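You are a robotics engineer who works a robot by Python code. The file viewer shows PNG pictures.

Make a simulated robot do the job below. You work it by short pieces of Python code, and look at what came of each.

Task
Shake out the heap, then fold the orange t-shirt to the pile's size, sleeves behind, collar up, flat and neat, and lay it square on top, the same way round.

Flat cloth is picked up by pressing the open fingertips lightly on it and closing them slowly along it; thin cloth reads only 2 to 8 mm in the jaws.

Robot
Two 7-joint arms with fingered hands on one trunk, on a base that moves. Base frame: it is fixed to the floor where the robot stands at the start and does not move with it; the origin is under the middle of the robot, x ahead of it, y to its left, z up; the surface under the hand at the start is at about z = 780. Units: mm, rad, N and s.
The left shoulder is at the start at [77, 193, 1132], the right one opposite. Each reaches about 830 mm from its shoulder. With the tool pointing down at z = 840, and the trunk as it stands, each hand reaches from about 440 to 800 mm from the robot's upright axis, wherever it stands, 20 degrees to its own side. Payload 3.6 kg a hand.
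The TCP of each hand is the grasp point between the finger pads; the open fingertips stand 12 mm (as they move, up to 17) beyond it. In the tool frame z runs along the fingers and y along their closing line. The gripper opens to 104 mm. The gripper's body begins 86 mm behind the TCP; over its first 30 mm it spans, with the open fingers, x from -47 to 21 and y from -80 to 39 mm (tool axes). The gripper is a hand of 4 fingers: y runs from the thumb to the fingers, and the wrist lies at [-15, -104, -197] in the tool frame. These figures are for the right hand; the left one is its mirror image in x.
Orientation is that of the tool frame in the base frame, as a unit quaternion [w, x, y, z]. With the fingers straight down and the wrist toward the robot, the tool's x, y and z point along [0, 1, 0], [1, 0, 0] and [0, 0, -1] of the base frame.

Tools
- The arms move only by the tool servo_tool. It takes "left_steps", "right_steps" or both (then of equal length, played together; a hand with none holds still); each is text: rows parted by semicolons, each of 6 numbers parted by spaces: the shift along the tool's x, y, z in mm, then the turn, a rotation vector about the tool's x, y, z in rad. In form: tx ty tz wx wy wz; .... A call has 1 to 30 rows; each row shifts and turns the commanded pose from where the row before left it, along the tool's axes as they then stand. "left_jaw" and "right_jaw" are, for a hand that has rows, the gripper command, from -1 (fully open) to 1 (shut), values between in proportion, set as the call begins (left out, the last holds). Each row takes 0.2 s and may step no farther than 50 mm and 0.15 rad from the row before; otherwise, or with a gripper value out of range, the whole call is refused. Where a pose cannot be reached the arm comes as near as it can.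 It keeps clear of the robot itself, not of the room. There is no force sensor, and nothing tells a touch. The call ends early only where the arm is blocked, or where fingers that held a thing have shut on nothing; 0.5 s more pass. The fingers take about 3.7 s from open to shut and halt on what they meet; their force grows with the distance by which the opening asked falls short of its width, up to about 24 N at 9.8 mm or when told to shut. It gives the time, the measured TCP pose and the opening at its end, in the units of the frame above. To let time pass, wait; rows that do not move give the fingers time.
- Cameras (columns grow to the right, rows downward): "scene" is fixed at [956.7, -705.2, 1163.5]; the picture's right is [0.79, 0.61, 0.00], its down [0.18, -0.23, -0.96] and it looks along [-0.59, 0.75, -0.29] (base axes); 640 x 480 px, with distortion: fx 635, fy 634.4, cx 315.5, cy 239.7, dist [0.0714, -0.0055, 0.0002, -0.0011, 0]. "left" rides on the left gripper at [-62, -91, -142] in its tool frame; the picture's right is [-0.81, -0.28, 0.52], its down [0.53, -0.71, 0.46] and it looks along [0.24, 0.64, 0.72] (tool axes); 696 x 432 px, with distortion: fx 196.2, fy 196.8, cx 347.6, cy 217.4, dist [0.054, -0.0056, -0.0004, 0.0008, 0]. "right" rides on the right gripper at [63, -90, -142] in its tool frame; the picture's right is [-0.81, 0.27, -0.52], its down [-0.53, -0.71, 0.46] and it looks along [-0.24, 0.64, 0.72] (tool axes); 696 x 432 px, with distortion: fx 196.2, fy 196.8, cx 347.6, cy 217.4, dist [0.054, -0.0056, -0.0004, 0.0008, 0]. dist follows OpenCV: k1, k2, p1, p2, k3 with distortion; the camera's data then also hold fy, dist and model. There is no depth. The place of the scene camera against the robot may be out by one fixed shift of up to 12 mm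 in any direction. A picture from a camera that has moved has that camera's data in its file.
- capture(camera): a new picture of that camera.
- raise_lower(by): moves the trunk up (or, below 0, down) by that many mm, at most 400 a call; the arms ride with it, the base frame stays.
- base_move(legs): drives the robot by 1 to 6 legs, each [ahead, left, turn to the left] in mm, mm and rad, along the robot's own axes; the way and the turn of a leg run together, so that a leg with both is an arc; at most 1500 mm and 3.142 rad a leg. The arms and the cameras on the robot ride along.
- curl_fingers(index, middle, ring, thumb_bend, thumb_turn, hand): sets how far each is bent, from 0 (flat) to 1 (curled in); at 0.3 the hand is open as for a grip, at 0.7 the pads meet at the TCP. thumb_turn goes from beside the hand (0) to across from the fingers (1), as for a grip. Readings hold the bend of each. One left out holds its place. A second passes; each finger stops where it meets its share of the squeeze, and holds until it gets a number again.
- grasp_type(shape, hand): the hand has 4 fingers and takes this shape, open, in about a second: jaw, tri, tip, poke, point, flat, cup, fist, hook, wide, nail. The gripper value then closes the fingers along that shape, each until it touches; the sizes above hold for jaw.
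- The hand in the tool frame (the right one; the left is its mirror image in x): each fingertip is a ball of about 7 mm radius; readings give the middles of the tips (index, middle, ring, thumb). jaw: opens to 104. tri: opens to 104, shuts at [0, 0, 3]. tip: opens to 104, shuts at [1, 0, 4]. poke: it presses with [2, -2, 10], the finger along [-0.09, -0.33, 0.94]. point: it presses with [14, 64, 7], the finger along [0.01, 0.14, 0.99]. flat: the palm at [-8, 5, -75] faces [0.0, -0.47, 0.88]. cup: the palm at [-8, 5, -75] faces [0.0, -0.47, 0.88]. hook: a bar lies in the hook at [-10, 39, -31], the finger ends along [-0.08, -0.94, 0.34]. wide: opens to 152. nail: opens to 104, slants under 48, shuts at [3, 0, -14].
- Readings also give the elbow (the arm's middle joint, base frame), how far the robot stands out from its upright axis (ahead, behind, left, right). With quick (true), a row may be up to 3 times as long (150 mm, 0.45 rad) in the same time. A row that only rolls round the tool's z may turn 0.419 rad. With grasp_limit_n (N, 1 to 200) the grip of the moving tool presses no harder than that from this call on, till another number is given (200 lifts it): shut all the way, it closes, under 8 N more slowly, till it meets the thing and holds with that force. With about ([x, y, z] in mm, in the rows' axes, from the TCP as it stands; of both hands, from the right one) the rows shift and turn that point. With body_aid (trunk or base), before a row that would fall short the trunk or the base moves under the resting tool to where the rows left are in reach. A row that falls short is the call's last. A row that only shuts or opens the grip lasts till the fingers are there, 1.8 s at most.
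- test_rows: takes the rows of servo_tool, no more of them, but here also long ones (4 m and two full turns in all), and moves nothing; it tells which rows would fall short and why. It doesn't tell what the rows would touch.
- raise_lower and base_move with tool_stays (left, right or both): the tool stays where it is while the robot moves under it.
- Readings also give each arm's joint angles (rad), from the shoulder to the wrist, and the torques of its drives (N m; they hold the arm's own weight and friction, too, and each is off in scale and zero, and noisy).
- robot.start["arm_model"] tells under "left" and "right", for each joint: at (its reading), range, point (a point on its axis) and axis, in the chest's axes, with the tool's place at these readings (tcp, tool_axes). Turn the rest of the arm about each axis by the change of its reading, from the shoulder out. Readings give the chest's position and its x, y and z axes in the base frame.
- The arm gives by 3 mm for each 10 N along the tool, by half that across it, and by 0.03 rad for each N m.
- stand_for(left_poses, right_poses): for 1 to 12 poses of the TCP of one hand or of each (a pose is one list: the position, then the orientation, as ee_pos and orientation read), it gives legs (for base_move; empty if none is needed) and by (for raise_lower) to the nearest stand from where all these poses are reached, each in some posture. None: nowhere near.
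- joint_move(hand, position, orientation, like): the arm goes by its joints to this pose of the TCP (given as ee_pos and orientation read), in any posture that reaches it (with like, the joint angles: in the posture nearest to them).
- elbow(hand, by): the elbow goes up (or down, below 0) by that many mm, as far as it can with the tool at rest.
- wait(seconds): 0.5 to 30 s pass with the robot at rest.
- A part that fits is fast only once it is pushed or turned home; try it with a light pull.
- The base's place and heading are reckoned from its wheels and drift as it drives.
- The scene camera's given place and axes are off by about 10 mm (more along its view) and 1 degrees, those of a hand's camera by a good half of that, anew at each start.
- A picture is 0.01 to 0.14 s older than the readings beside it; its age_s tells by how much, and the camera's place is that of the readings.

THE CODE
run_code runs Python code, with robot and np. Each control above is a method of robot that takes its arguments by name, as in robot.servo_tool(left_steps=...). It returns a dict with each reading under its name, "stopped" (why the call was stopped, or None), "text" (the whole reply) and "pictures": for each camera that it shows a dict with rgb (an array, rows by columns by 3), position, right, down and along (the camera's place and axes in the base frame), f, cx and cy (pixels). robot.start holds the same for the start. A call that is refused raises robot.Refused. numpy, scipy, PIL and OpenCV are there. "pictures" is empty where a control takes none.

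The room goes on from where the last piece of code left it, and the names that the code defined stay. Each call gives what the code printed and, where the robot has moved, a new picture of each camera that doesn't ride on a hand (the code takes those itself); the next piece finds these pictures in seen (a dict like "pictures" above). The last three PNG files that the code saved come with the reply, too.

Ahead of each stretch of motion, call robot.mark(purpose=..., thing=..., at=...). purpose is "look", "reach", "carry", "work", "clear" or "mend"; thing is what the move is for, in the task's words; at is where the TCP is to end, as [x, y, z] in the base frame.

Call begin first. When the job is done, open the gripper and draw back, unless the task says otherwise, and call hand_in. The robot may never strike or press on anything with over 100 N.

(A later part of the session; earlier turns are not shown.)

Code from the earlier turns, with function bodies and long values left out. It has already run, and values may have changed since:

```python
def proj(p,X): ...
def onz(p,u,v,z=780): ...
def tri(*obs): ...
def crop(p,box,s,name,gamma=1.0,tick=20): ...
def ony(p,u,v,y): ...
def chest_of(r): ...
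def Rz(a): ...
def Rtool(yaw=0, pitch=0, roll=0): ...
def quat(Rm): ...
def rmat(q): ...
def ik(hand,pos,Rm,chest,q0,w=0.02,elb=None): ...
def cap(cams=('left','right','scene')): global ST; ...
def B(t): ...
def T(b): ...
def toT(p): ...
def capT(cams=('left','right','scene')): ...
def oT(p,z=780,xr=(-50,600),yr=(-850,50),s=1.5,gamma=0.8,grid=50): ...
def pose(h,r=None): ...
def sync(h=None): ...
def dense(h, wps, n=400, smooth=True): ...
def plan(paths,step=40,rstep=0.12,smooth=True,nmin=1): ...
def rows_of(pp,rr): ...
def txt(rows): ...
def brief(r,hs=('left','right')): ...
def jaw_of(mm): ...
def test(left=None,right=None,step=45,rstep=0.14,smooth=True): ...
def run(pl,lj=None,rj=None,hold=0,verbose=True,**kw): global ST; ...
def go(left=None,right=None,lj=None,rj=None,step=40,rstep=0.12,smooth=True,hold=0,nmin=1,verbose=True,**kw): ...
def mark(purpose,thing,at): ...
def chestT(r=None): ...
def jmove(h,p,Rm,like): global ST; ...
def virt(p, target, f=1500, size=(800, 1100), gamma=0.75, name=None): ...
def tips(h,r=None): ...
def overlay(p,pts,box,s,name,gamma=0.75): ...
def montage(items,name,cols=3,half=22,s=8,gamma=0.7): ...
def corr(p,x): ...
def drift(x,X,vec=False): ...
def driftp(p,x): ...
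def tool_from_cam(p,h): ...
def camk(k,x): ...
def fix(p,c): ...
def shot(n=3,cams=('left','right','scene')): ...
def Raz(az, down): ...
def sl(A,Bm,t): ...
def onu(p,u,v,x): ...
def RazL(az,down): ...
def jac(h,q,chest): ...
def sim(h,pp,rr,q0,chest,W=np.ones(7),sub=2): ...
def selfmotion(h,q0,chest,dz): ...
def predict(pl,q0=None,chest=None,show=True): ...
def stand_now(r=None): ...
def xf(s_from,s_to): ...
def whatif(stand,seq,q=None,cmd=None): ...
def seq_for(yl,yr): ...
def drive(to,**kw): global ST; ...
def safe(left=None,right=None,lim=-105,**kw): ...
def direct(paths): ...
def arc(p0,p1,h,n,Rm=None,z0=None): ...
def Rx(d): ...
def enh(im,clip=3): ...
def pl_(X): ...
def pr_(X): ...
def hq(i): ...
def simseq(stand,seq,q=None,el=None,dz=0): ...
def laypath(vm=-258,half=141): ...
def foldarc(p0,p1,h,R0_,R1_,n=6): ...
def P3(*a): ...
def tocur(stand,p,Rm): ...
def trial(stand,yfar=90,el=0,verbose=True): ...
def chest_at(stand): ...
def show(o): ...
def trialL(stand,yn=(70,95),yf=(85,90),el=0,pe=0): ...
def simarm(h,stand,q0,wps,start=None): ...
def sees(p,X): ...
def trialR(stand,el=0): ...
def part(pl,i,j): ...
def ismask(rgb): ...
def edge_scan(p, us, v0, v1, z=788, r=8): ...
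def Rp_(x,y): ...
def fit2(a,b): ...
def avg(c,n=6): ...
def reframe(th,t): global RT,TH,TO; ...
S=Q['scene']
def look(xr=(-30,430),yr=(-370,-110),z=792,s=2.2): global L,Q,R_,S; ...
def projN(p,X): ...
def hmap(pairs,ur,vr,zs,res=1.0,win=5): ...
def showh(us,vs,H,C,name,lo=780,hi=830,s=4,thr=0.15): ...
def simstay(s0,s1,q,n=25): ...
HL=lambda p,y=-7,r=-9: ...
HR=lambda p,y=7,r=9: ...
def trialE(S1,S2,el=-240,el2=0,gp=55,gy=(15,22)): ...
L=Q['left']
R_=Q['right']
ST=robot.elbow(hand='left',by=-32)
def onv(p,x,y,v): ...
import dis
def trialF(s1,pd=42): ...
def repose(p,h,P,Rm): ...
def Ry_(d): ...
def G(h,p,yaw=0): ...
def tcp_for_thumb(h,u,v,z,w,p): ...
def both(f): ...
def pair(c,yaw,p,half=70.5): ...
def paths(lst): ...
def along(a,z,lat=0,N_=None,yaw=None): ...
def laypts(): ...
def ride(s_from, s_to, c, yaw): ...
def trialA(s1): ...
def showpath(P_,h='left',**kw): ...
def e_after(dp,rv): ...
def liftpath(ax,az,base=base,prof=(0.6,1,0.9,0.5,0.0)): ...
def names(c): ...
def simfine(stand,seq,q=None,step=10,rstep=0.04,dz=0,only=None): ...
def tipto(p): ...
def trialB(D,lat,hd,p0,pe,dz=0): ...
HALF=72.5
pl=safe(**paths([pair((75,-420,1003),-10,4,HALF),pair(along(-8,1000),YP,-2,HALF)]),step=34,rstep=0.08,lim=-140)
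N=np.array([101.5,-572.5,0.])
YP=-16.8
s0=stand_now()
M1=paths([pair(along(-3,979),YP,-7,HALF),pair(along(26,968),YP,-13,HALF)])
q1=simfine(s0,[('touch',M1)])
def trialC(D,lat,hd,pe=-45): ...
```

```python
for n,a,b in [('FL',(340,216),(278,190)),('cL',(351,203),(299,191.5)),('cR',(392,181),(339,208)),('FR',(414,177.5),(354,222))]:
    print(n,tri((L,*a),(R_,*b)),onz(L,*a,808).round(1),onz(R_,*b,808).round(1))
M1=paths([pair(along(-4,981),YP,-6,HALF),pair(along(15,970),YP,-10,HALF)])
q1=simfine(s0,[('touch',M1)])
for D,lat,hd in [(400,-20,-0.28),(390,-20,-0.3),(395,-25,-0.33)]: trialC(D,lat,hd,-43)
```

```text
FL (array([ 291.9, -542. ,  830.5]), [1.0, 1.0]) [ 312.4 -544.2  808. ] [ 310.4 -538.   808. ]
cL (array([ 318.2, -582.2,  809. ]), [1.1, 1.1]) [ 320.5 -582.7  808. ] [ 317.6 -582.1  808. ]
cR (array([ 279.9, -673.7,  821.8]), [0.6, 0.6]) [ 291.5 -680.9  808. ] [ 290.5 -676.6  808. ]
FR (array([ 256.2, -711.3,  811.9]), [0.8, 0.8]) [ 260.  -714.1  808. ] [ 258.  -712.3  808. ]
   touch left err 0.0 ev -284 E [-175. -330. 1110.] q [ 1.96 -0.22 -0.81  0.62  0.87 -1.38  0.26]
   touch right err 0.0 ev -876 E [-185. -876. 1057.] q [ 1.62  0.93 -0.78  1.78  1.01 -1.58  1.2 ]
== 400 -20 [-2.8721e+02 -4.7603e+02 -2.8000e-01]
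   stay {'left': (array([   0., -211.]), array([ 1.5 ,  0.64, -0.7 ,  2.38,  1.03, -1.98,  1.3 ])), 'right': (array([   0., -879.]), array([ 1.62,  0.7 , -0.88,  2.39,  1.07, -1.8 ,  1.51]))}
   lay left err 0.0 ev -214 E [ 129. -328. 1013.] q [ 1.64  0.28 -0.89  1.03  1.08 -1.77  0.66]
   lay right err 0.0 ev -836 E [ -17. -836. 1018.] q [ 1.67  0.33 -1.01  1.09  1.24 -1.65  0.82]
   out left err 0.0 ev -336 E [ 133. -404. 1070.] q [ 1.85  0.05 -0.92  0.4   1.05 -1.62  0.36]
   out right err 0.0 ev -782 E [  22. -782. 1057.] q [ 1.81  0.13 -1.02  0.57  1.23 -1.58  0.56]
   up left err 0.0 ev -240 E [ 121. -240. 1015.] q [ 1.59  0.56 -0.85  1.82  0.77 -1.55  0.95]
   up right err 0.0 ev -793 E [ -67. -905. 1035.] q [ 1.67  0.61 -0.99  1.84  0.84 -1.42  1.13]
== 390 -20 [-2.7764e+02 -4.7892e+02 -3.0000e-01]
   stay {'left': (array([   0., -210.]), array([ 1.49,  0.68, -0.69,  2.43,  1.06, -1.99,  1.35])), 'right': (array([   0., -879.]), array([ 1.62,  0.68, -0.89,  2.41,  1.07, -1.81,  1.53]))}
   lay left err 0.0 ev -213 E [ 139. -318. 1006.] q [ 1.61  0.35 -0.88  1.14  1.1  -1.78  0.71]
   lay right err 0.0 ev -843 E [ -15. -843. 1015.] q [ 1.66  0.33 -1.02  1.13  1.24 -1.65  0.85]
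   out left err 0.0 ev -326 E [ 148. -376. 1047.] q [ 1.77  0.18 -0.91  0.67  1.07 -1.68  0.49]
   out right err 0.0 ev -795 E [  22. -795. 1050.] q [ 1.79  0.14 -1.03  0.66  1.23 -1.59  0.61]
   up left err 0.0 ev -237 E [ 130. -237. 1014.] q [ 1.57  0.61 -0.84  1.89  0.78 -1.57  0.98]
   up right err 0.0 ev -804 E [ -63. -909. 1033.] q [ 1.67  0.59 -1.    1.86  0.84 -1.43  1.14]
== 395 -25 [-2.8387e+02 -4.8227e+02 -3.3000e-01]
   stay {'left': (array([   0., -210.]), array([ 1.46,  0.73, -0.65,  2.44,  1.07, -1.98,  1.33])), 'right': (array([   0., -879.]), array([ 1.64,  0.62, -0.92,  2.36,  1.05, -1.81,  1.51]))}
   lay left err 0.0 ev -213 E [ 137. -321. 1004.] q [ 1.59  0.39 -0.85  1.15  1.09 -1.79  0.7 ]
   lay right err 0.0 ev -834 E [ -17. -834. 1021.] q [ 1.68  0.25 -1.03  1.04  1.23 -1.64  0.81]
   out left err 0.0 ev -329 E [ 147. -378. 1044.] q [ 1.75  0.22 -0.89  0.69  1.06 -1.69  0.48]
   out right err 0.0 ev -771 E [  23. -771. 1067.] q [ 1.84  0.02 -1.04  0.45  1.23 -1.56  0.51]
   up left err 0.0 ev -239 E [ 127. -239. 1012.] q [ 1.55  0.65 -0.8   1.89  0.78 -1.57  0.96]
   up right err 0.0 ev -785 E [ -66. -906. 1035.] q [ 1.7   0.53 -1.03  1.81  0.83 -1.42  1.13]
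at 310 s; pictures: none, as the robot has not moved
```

```python
mark('carry','the folded orange t-shirt',along(162,836))
pl=safe(**paths([pair(along(8,986),YP,-10,HALF)]),step=12,rstep=0.06,lim=-140)
r=run(pl)
b=along(-400,0,-20)
q0={h:np.array(ST[h+'_joint angles']) for h in ['left','right']}
simstay(stand_now(),np.array([b[0],b[1],-0.29]),q0)
look(xr=(-50,350),yr=(-800,-400),z=808,s=1.8)
Lo,Ro,So=L,R_,S
crop(S,(0,300,320,480),4,'sc.png',0.8)
print(ST['stands out'])
```

```text
left rows 3 elbow v max -292.0 z min 1083.0 end [-174. -321. 1111.] wrist v max -432.0 err 0.0 q [ 1.96 -0.19 -0.81  0.7   0.87 -1.43  0.3 ]
right rows 3 elbow v max -876.0 z min 1063.0 end [-183. -876. 1063.] wrist v max -682.0 err 0.0 q [ 1.65  0.93 -0.77  1.8   1.03 -1.62  1.22]
left T [ 130.6 -505.5  986.5] err [ 0.5 -0.1  0.5] 0.004 open 0.0 elbow [-173. -317. 1118.] q [ 2.   -0.17 -0.9   0.69  0.97 -1.4   0.32]
right T [  88.3 -644.3  985.3] err [ 0.1 -0.1 -0.7] 0.006 open 0.0 elbow [-184. -876. 1062.] q [ 1.65  0.93 -0.77  1.8   1.03 -1.62  1.22]
t 311.5 stopped None trunk [-366.0, 170.0]
   stay {'left': (array([   0., -208.]), array([ 1.58,  0.67, -0.72,  2.39,  1.12, -1.99,  1.37])), 'right': (array([   0., -880.]), array([ 1.66,  0.68, -0.86,  2.4 ,  1.12, -1.83,  1.53]))}
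[710.0, 270.0, 260.0, 510.0]
at 312 s; pictures: scene, top.png, lr.png, sc.png
```

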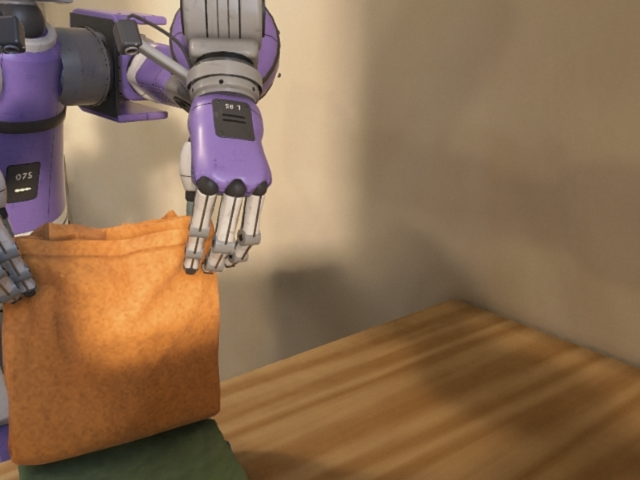

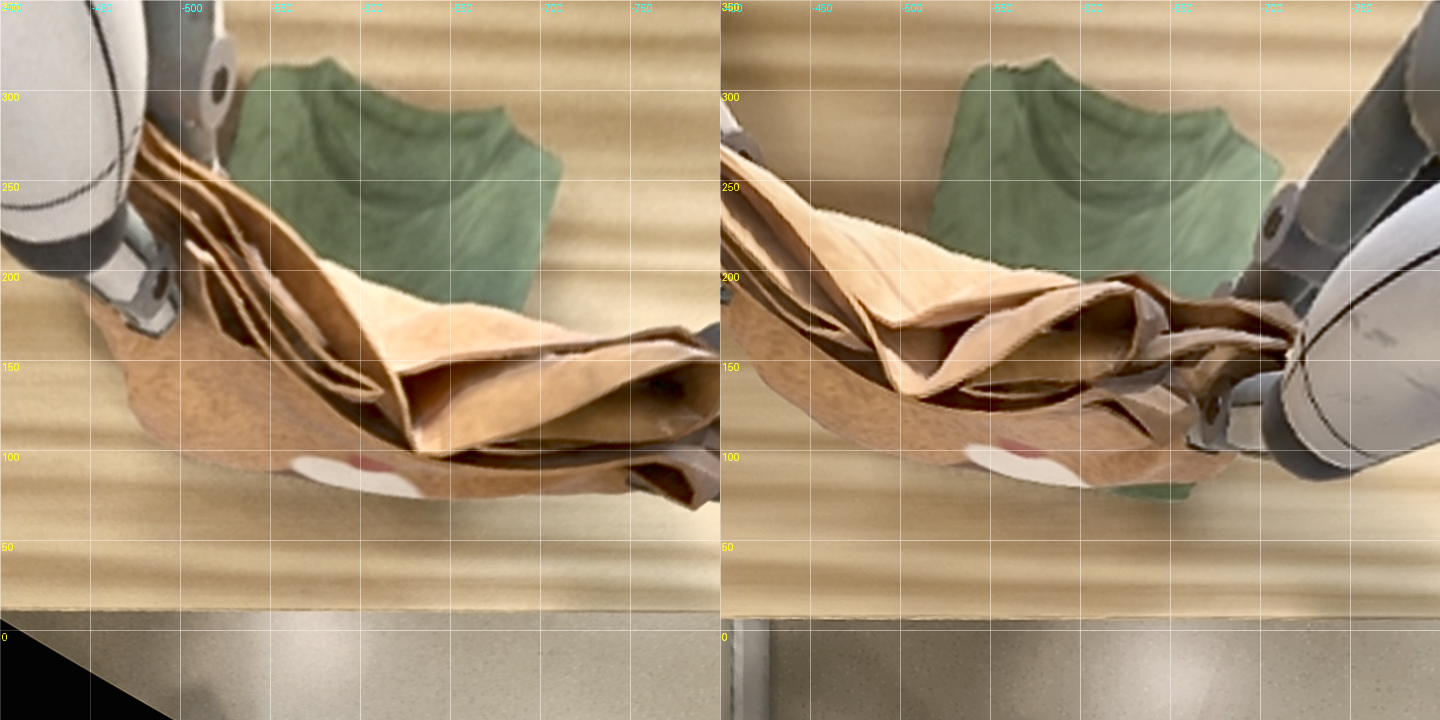

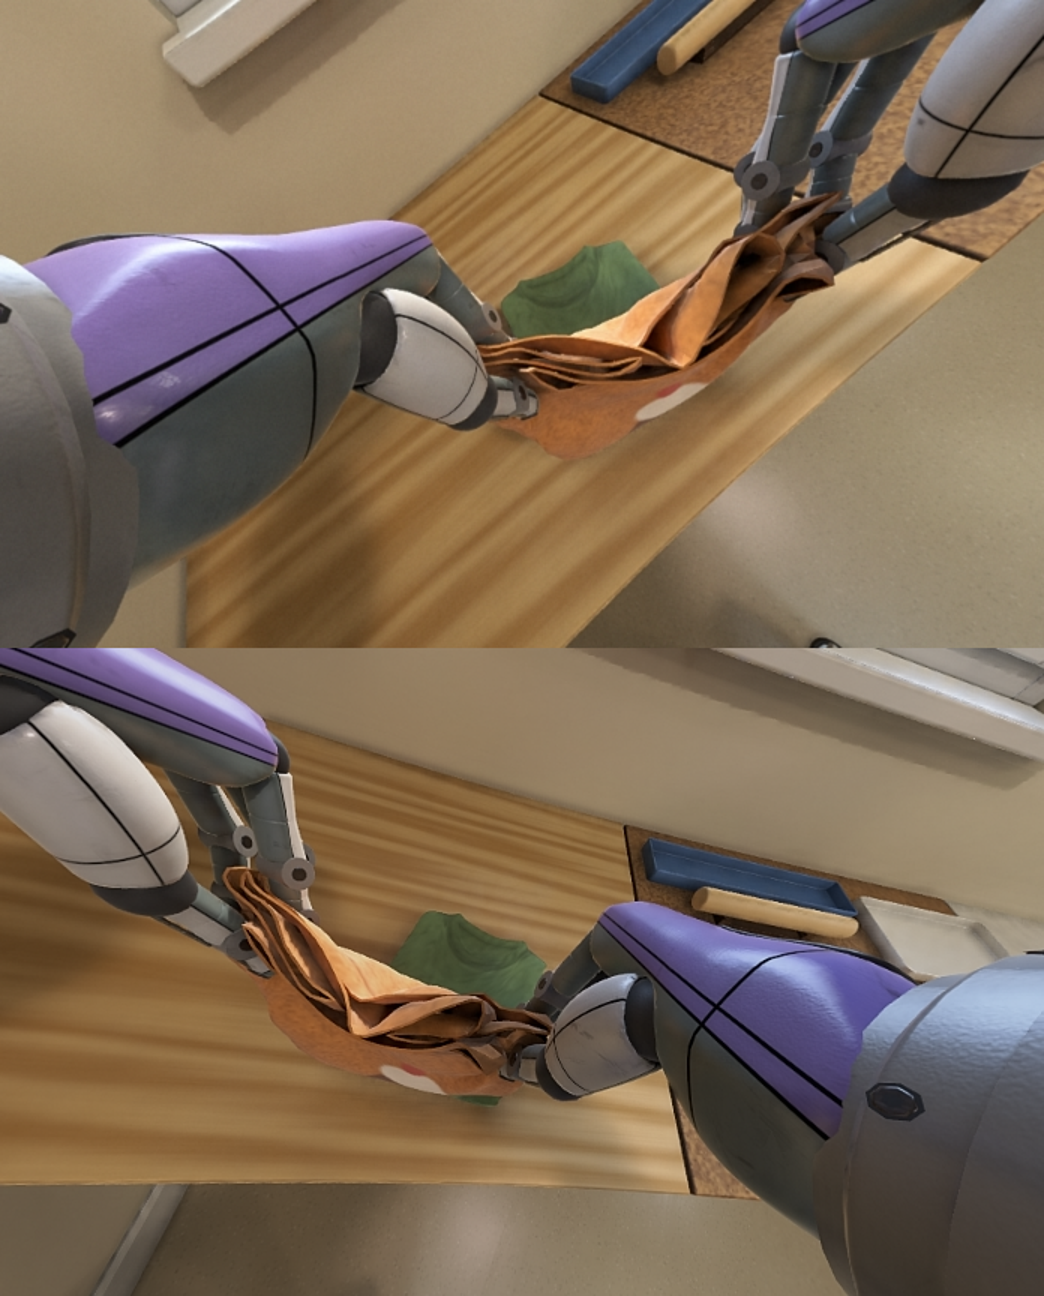

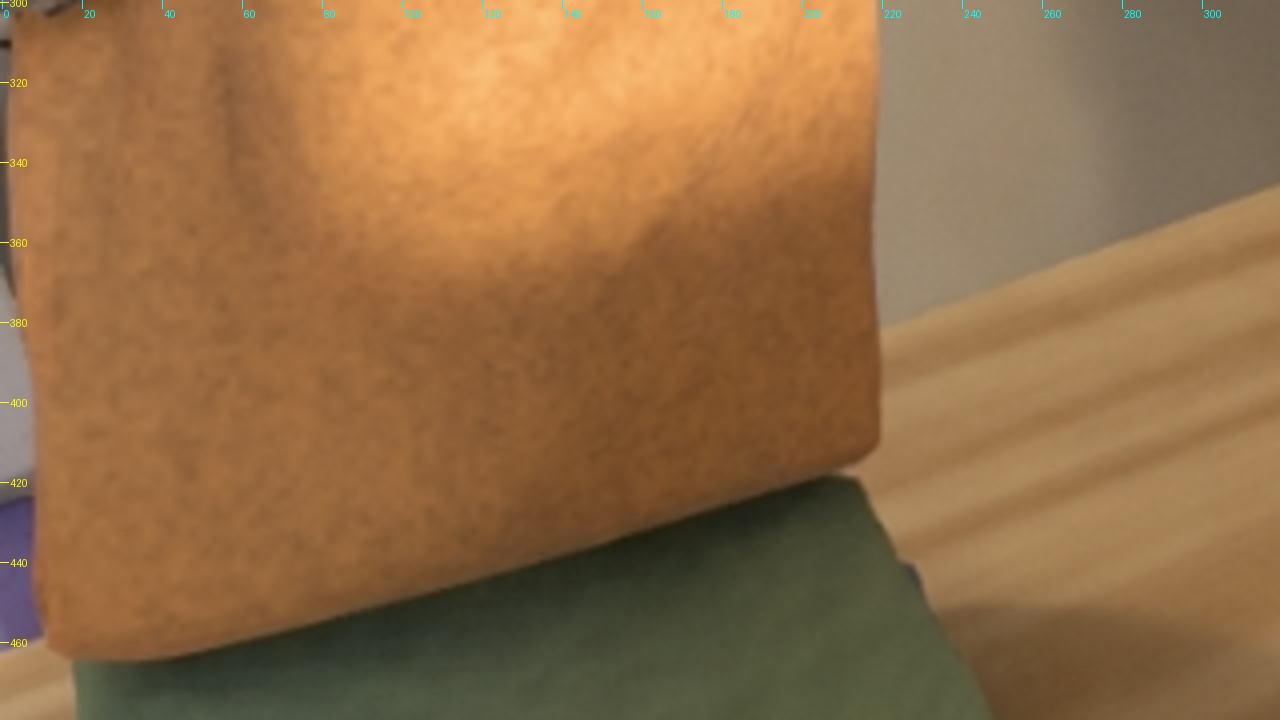

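```python
b=along(-400,0,-20)
r=drive((b[0],b[1],-0.29),tool_stays='both')
print(stand_now())
look(xr=(-50,350),yr=(-800,-400),z=808,s=1.8)
crop(S,(0,300,320,480),4,'sc.png',0.8)
```

```text
stand [-2.77925e+02 -4.76686e+02 -3.05000e-01] None
left T [ 135.4 -512.3  986.4] err [0. 0. 0.] 0.0 open 0.0 elbow [ 125. -220. 1016.] q [ 1.56  0.65 -0.7   2.4   1.1  -2.01  1.36]
right T [  91.2 -651.   985. ] err [0. 0. 0.] 0.0 open 0.0 elbow [ -91. -927. 1040.] q [ 1.66  0.69 -0.87  2.4   1.13 -1.83  1.53]
t 317.1 stopped None trunk [-366.0, 170.0]
[-2.77925256e+02 -4.76685939e+02 -3.05345374e-01]
at 317 s; pictures: scene, top.png, lr.png, sc.png
```

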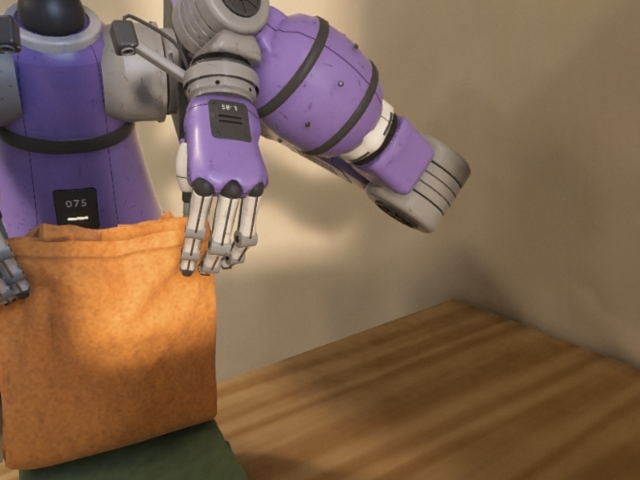

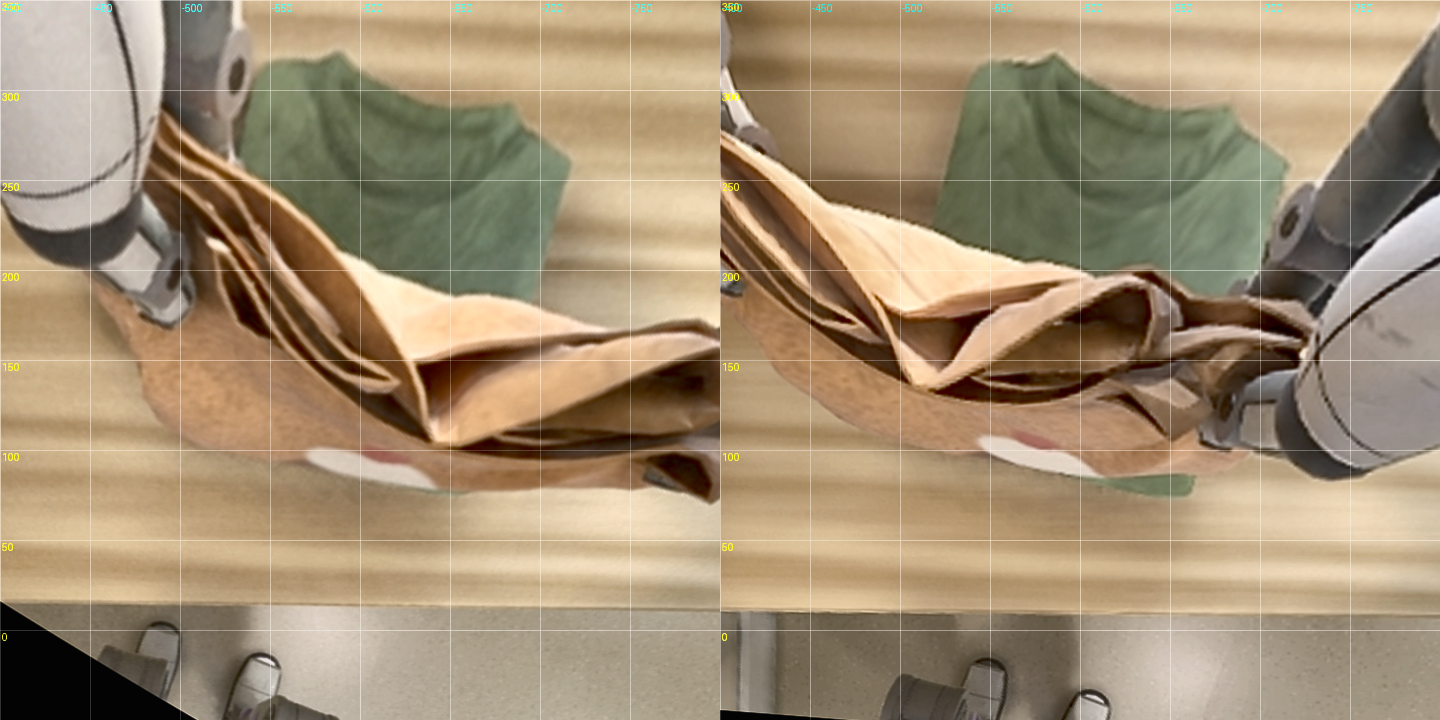

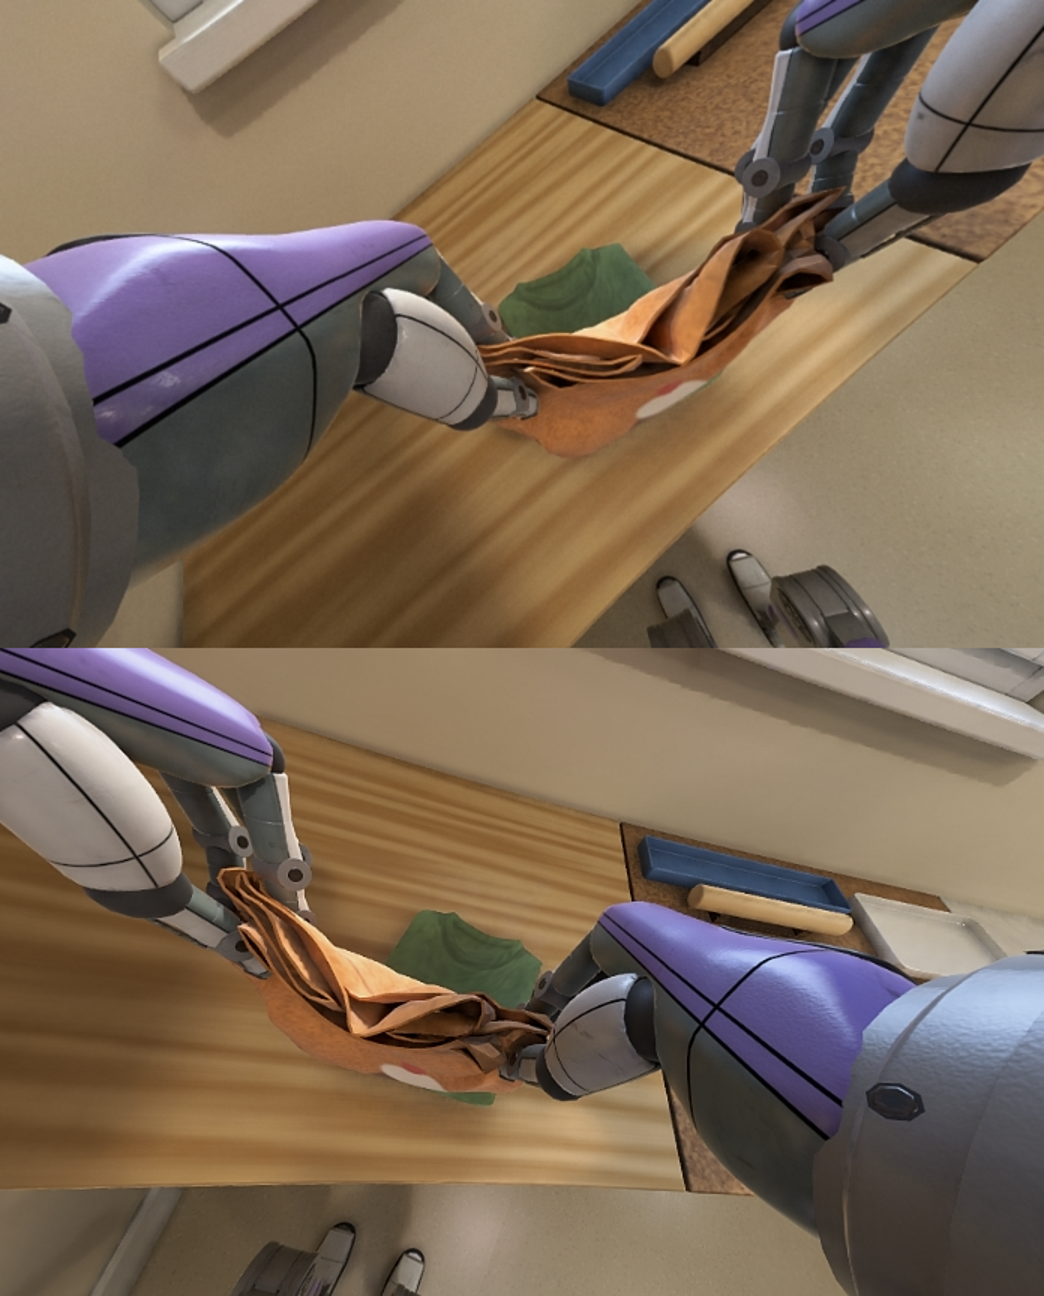

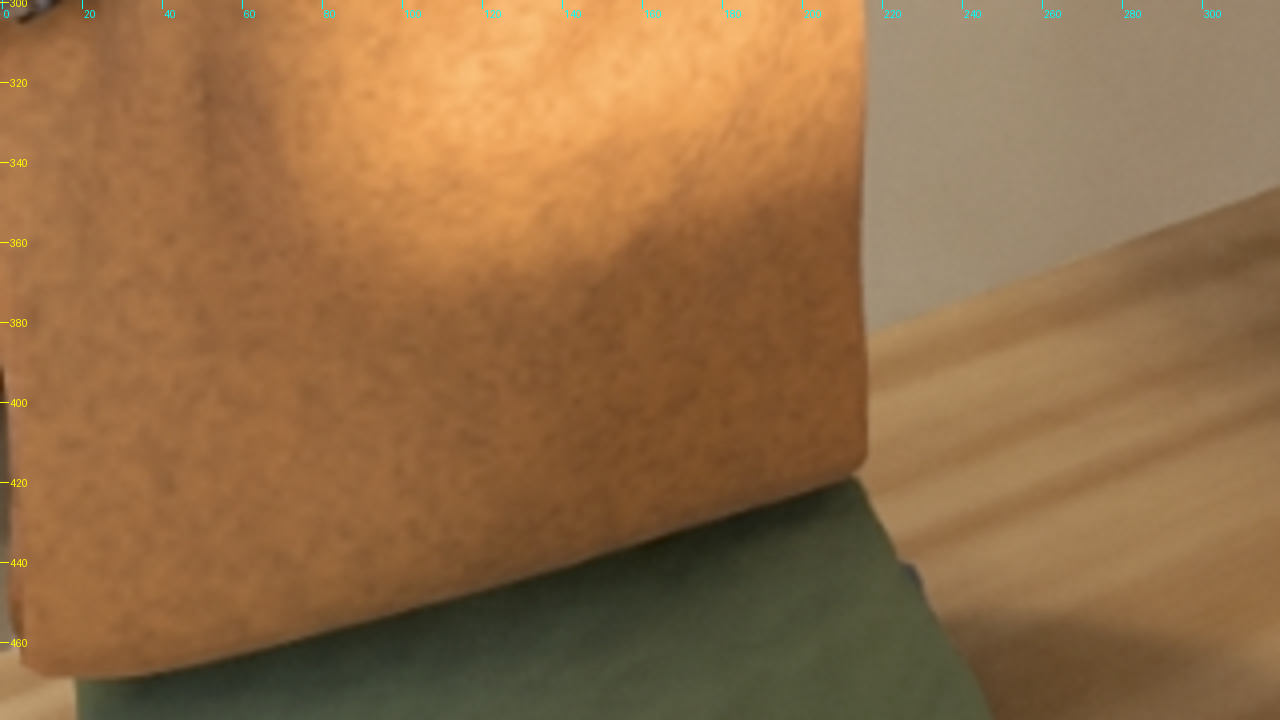

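```python
old=np.array([(320.5,-587),(292,-683.5),(259,-716),(75,-662.5)]); new=np.array([(317.5,-583),(290,-679),(258,-712),(73,-660)])
ft=fit2(old,new); print(ft)
reframe(ft[0],ft[1]); sync()
def al(X): return (Rz(-np.radians(YP))@(np.array(X)-N)).round(1)
for h in ['left','right']: print(h,al(pose(h)[0]))
print('green edge',[al(onz(S,x,y,809)) for x,y in [(20,461),(60,448),(110,437),(160,427),(208,418)]])
for z in [815,820,825]: print(z,[al(onz(S,x,y,z)) for x,y in [(8,468),(60,463),(110,450),(160,434),(214,417)]])
```

```text
(np.float64(0.008741746847604573), array([-7.78010695,  1.6562067 ]), array([[-0.33898716, -0.48032946],
       [-0.18364394,  0.26512   ],
       [ 0.53099201,  0.05235218],
       [-0.00836091,  0.16285729]]))
left [ 19.1  65.7 986.4]
right [ 15.6 -79.9 985. ]
green edge [array([-18.7, -82.1, 809. ]), array([-25.1, -49.9, 809. ]), array([-25. ,  -6.8, 809. ]), array([-23.3,  38.9, 809. ]), array([-20.8,  85. , 809. ])]
815 [array([ -2.9, -90. , 815. ]), array([  7.4, -49.6, 815. ]), array([  5.2,  -8.6, 815. ]), array([ -2.3,  36.1, 815. ]), array([-10.8,  89. , 815. ])]
820 [array([  4.8, -89. , 820. ]), array([ 15. , -49.2, 820. ]), array([ 12.8,  -8.8, 820. ]), array([  5.5,  35.3, 820. ]), array([ -3. ,  87.5, 820. ])]
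825 [array([ 12.5, -88. , 825. ]), array([ 22.6, -48.8, 825. ]), array([ 20.4,  -8.9, 825. ]), array([ 13.2,  34.5, 825. ]), array([  4.9,  85.9, 825. ])]
at 317 s; pictures: none, as the robot has not moved
```

```python
print(pose('left')[0],pose('right')[0],stand_now(),N,YP)
dis.dis(reframe)
```

```text
[ 138.72271871 -515.13891562  986.4       ] [  93.29768536 -653.4954346   985.        ] [-2.74316320e+02 -4.75962358e+02 -3.14087121e-01] [ 101.5 -572.5    0. ] -16.8
  7           RESUME                   0

  9           LOAD_GLOBAL              0 (TO)
              LOAD_GLOBAL              2 (RT)
              LOAD_GLOBAL              4 (np)
              LOAD_ATTR                7 (array + NULL|self)
              LOAD_FAST                1 (t)
              LOAD_CONST               1 (0)
              BINARY_SUBSCR
              LOAD_FAST                1 (t)
              LOAD_CONST               2 (1)
              BINARY_SUBSCR
              LOAD_CONST               3 (0.0)
              BUILD_LIST               3
              CALL                     1
              BINARY_OP                4 (@)
              BINARY_OP                0 (+)
              STORE_GLOBAL             0 (TO)
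              LOAD_GLOBAL              2 (RT)
              LOAD_GLOBAL              9 (Rz + NULL)
              LOAD_FAST                0 (th)
              CALL                     1
              BINARY_OP                4 (@)
              STORE_GLOBAL             1 (RT)
              LOAD_GLOBAL             10 (TH)
              LOAD_FAST                0 (th)
              BINARY_OP                0 (+)
              STORE_GLOBAL             5 (TH)
              LOAD_GLOBAL             13 (sync + NULL)
              CALL                     0
              POP_TOP
              RETURN_CONST             0 (None)
at 317 s; pictures: none, as the robot has not moved
```

```python
th,t_=ft[0],np.array([ft[1][0],ft[1][1],0])
ti=-(Rz(-th)@t_); reframe(-th,ti[:2])
print(pose('left')[0],pose('right')[0])
f2=fit2(new,old); reframe(f2[0],f2[1])
for h in ['left','right']: print(h,pose(h)[0],al(pose(h)[0]))
look(xr=(-50,350),yr=(-800,-400),z=808,s=1.8)
```

```text
[ 135.44046797 -512.25036262  986.4       ] [  91.22663251 -650.99868425  985.        ]
left [ 132.13309195 -509.39061223  986.4       ] [ 11.1  69.3 986.4]
right [  89.13383311 -648.52013368  985.        ] [ 10.1 -76.3 985. ]
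at 317 s; pictures: top.png, lr.png
```

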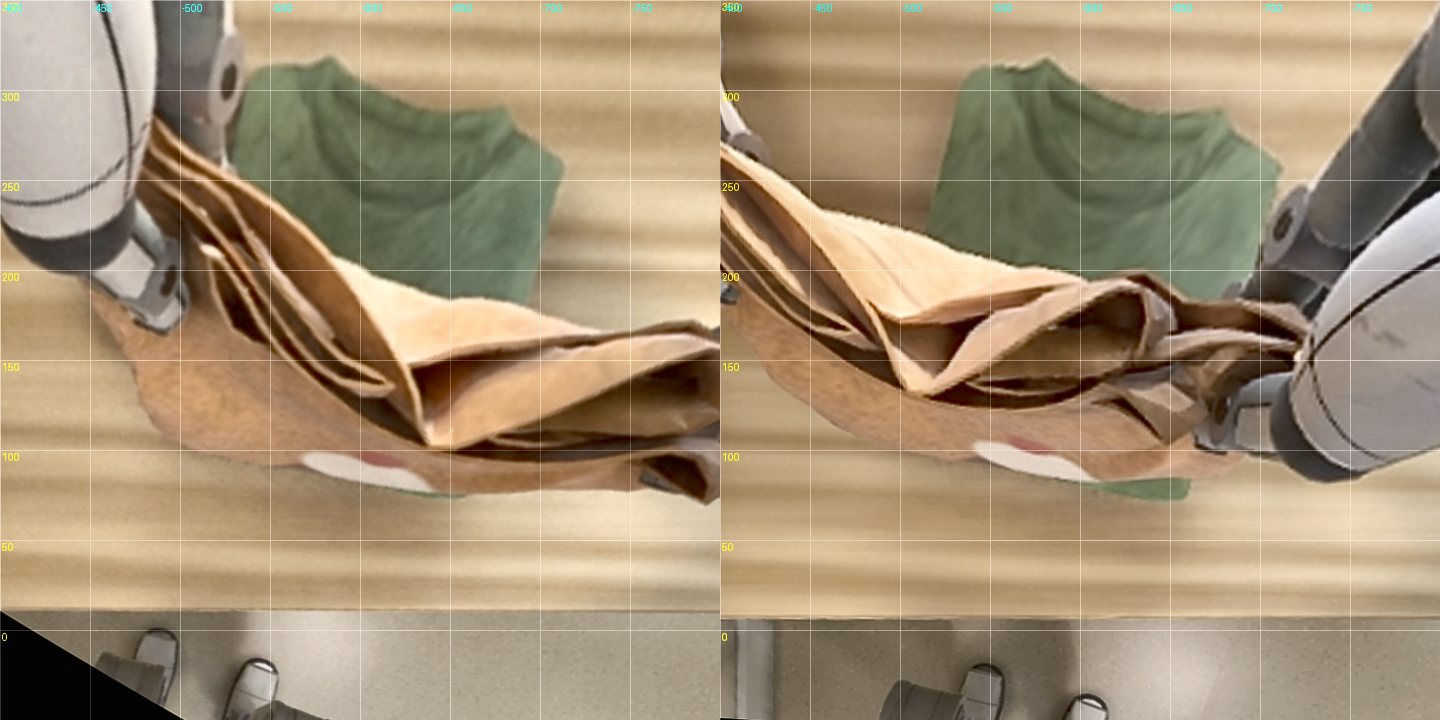

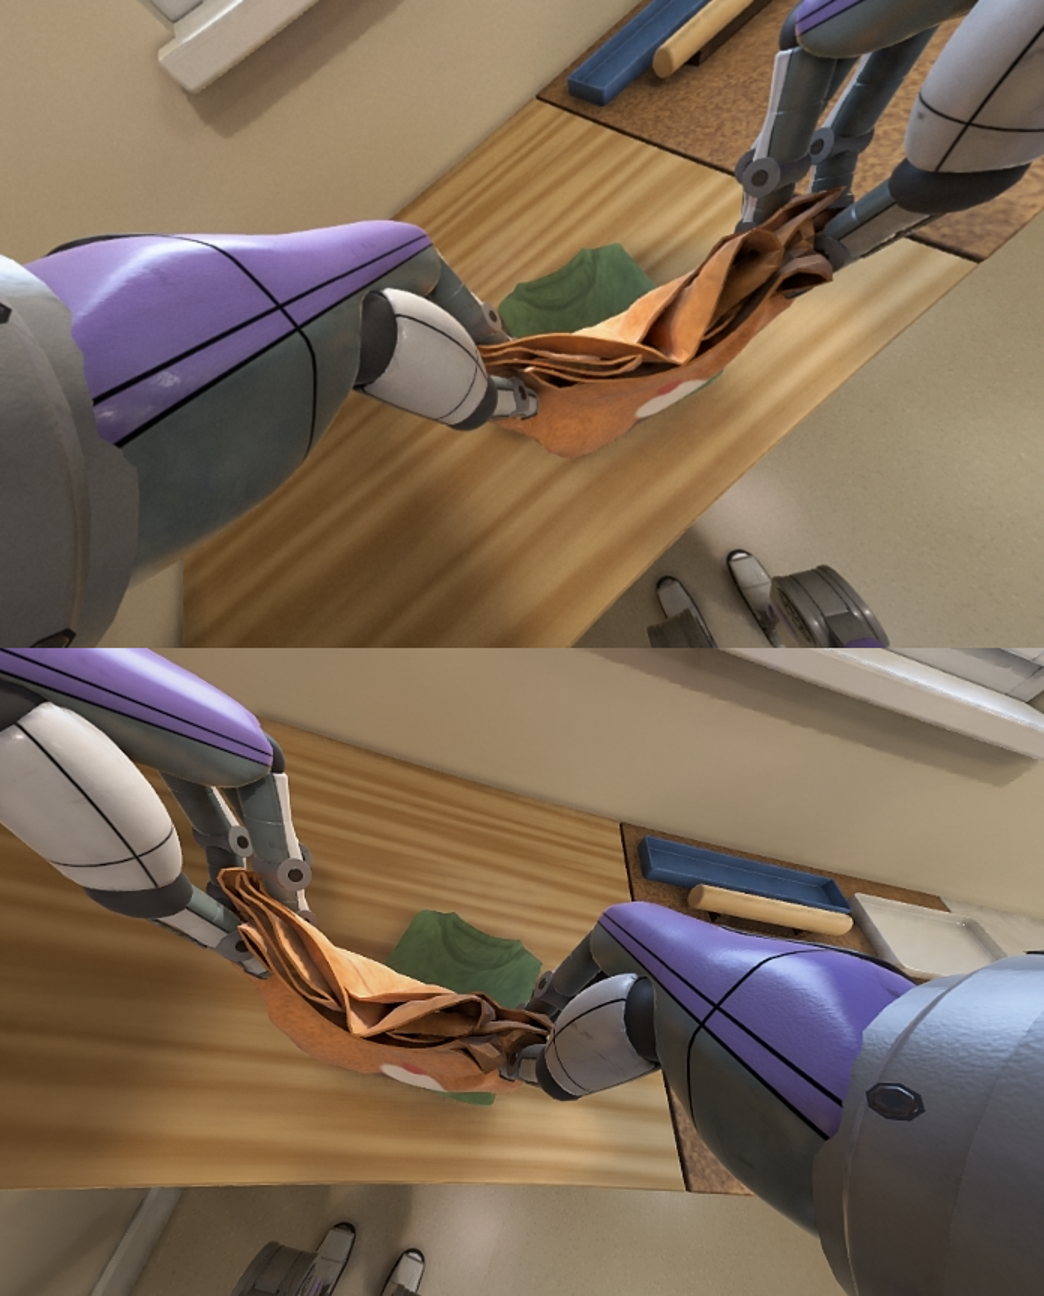

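```python
for h in ['left','right']:
    for t3 in tips(h)[:3]: print(h,proj(S,t3).round(1),end='; ')
    print()
crop(S,(0,200,280,320),5,'a.png',0.8)
print('green NL',proj(S,P3(124,-498,806)),'NR',proj(S,P3(74,-661,808)))
```

```text
left [181.4 268.7]; left [198.  268.6]; left [220.3 260.7]; 
right [  8.9 290.4]; right [ -6.8 296.9]; right [-40.8 298.7]; 
green NL [205.30902235 433.69571835] NR [  5.17461712 477.48093529]
at 317 s; pictures: a.png
```

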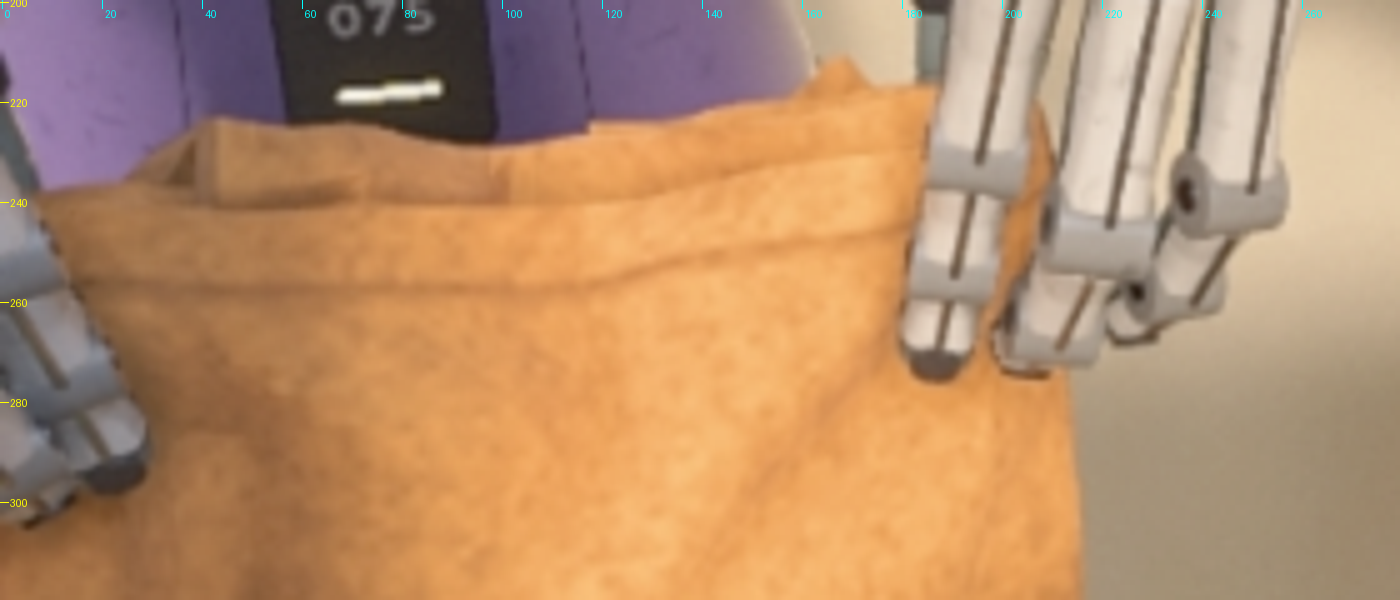

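```python
pl=safe(**paths([pair(along(10,978),YP,-15,HALF),pair(along(22,969),YP,-18,HALF),pair(along(50,961),YP,-22,HALF),pair(along(85,943),YP,-27,HALF)]),step=14,rstep=0.06,lim=-140)
r=run(pl)
look(xr=(-50,350),yr=(-800,-400),z=812,s=1.8)
crop(S,(0,260,320,480),4,'sc.png',0.8)
```

```text
left rows 8 elbow v max -210.0 z min 1017.0 end [ 128. -242. 1018.] wrist v max -442.0 err 0.0 q [ 1.6   0.57 -0.8   1.87  1.17 -1.91  1.1 ]
right rows 8 elbow v max -900.0 z min 1031.0 end [ -64. -900. 1031.] wrist v max -694.0 err 0.0 q [ 1.66  0.57 -0.92  1.87  1.23 -1.76  1.24]
left T [ 203.6 -527.9  942.8] err [-0.2 -0.2 -0.2] 0.006 open 0.0 elbow [ 134. -223. 1052.] q [ 1.73  0.66 -0.99  1.88  1.28 -1.77  1.15]
right T [ 161.8 -666.3  942.9] err [-0.2  0.2 -0.1] 0.004 open 0.0 elbow [ -65. -906. 1041.] q [ 1.7   0.59 -0.97  1.87  1.26 -1.72  1.25]
t 319.5 stopped None trunk [-366.0, 170.0]
at 320 s; pictures: scene, top.png, lr.png, sc.png
```

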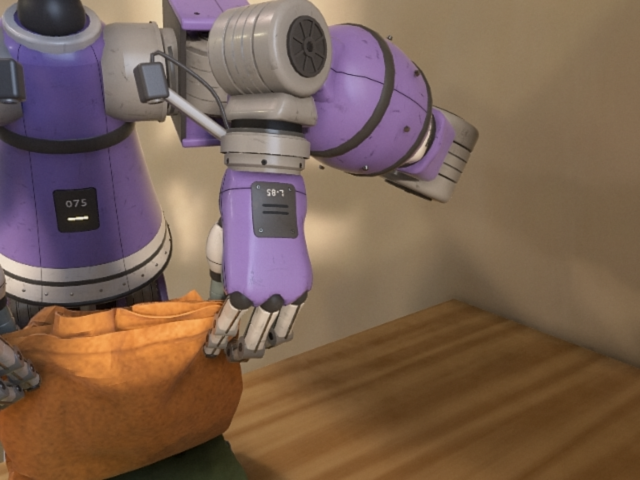

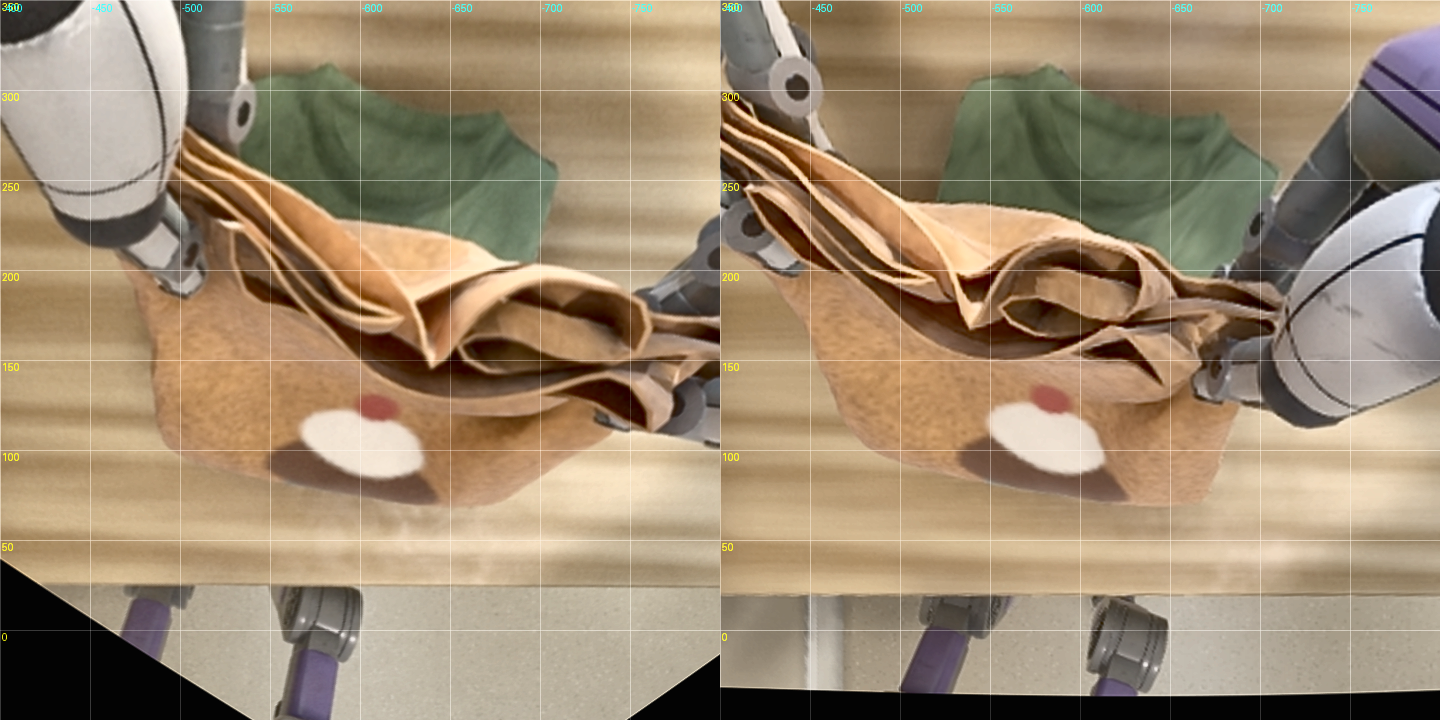

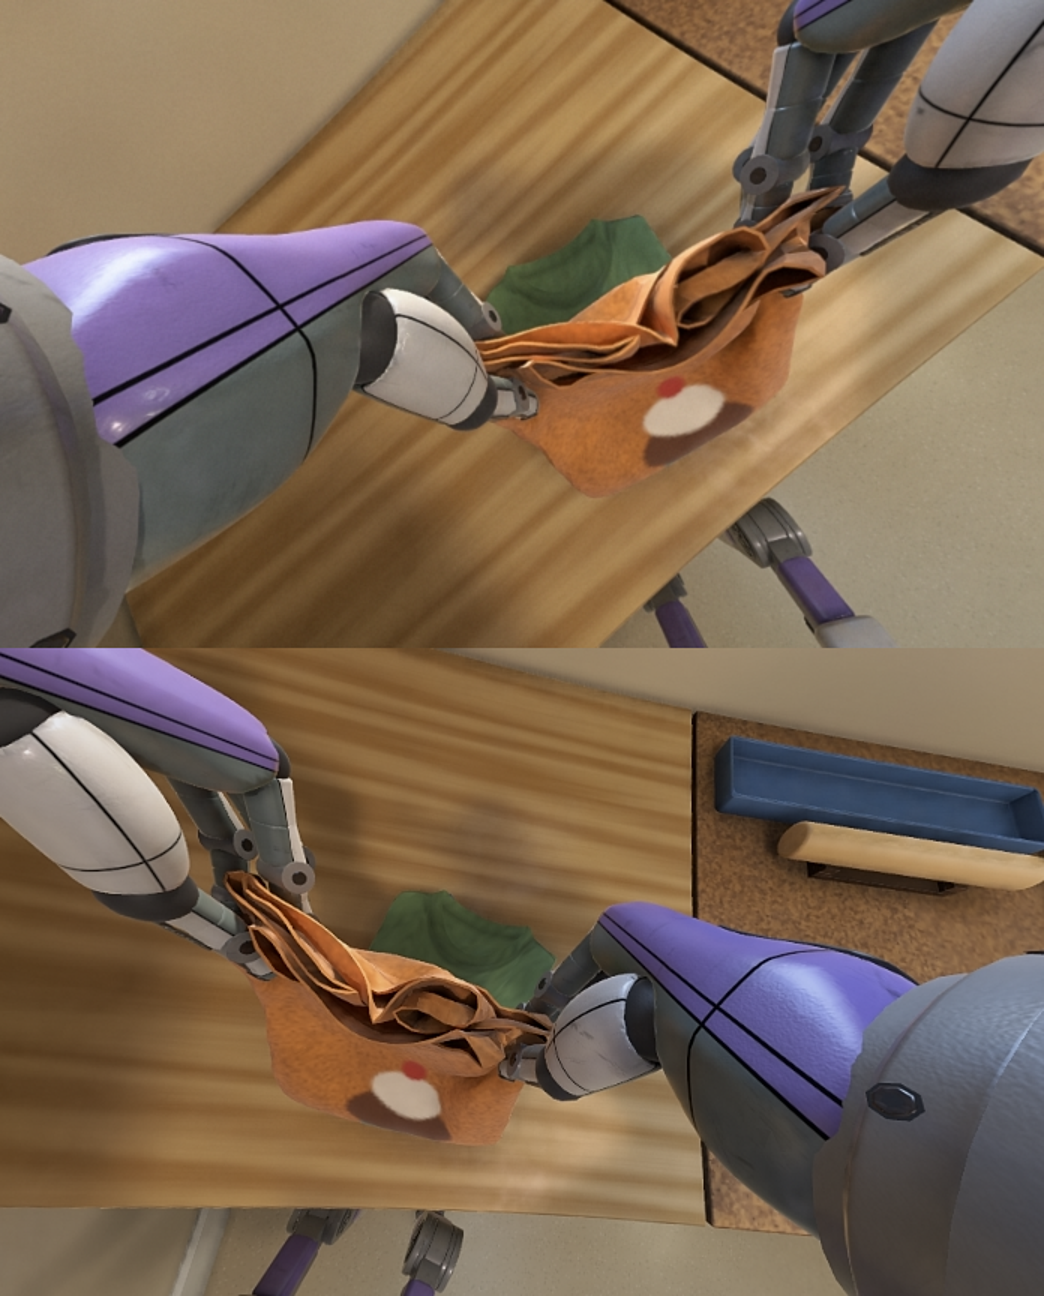

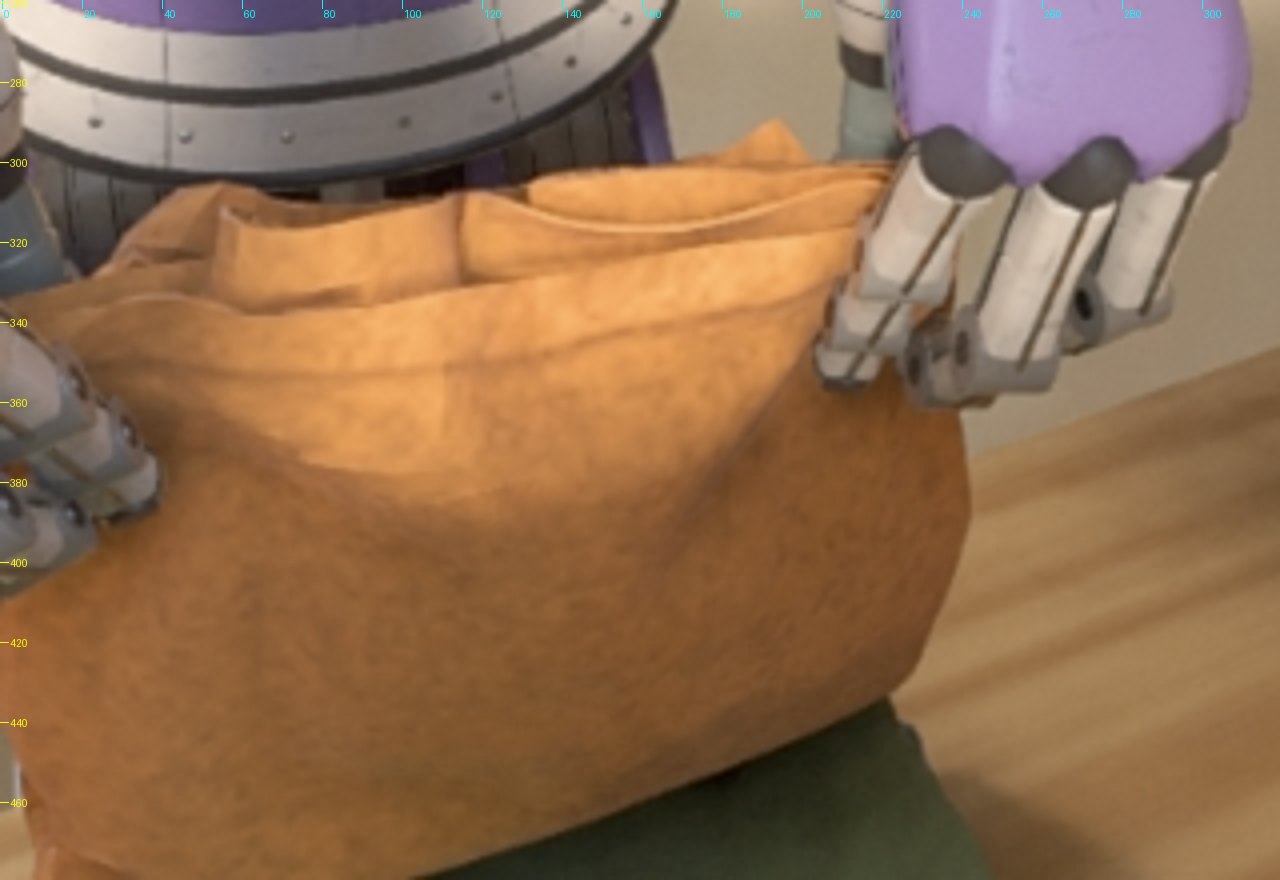

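```python
crop(L,(330,220,560,350),5,'a.png',0.7)
crop(R_,(150,220,380,350),5,'b.png',0.7)
hm=hmap([(L,R_)],(50,200),(-700,-470),np.arange(800,930,1.0))
showh(*hm,'hm.png',lo=800,hi=930)
```

```text
at 320 s; pictures: a.png, b.png, hm.png
```

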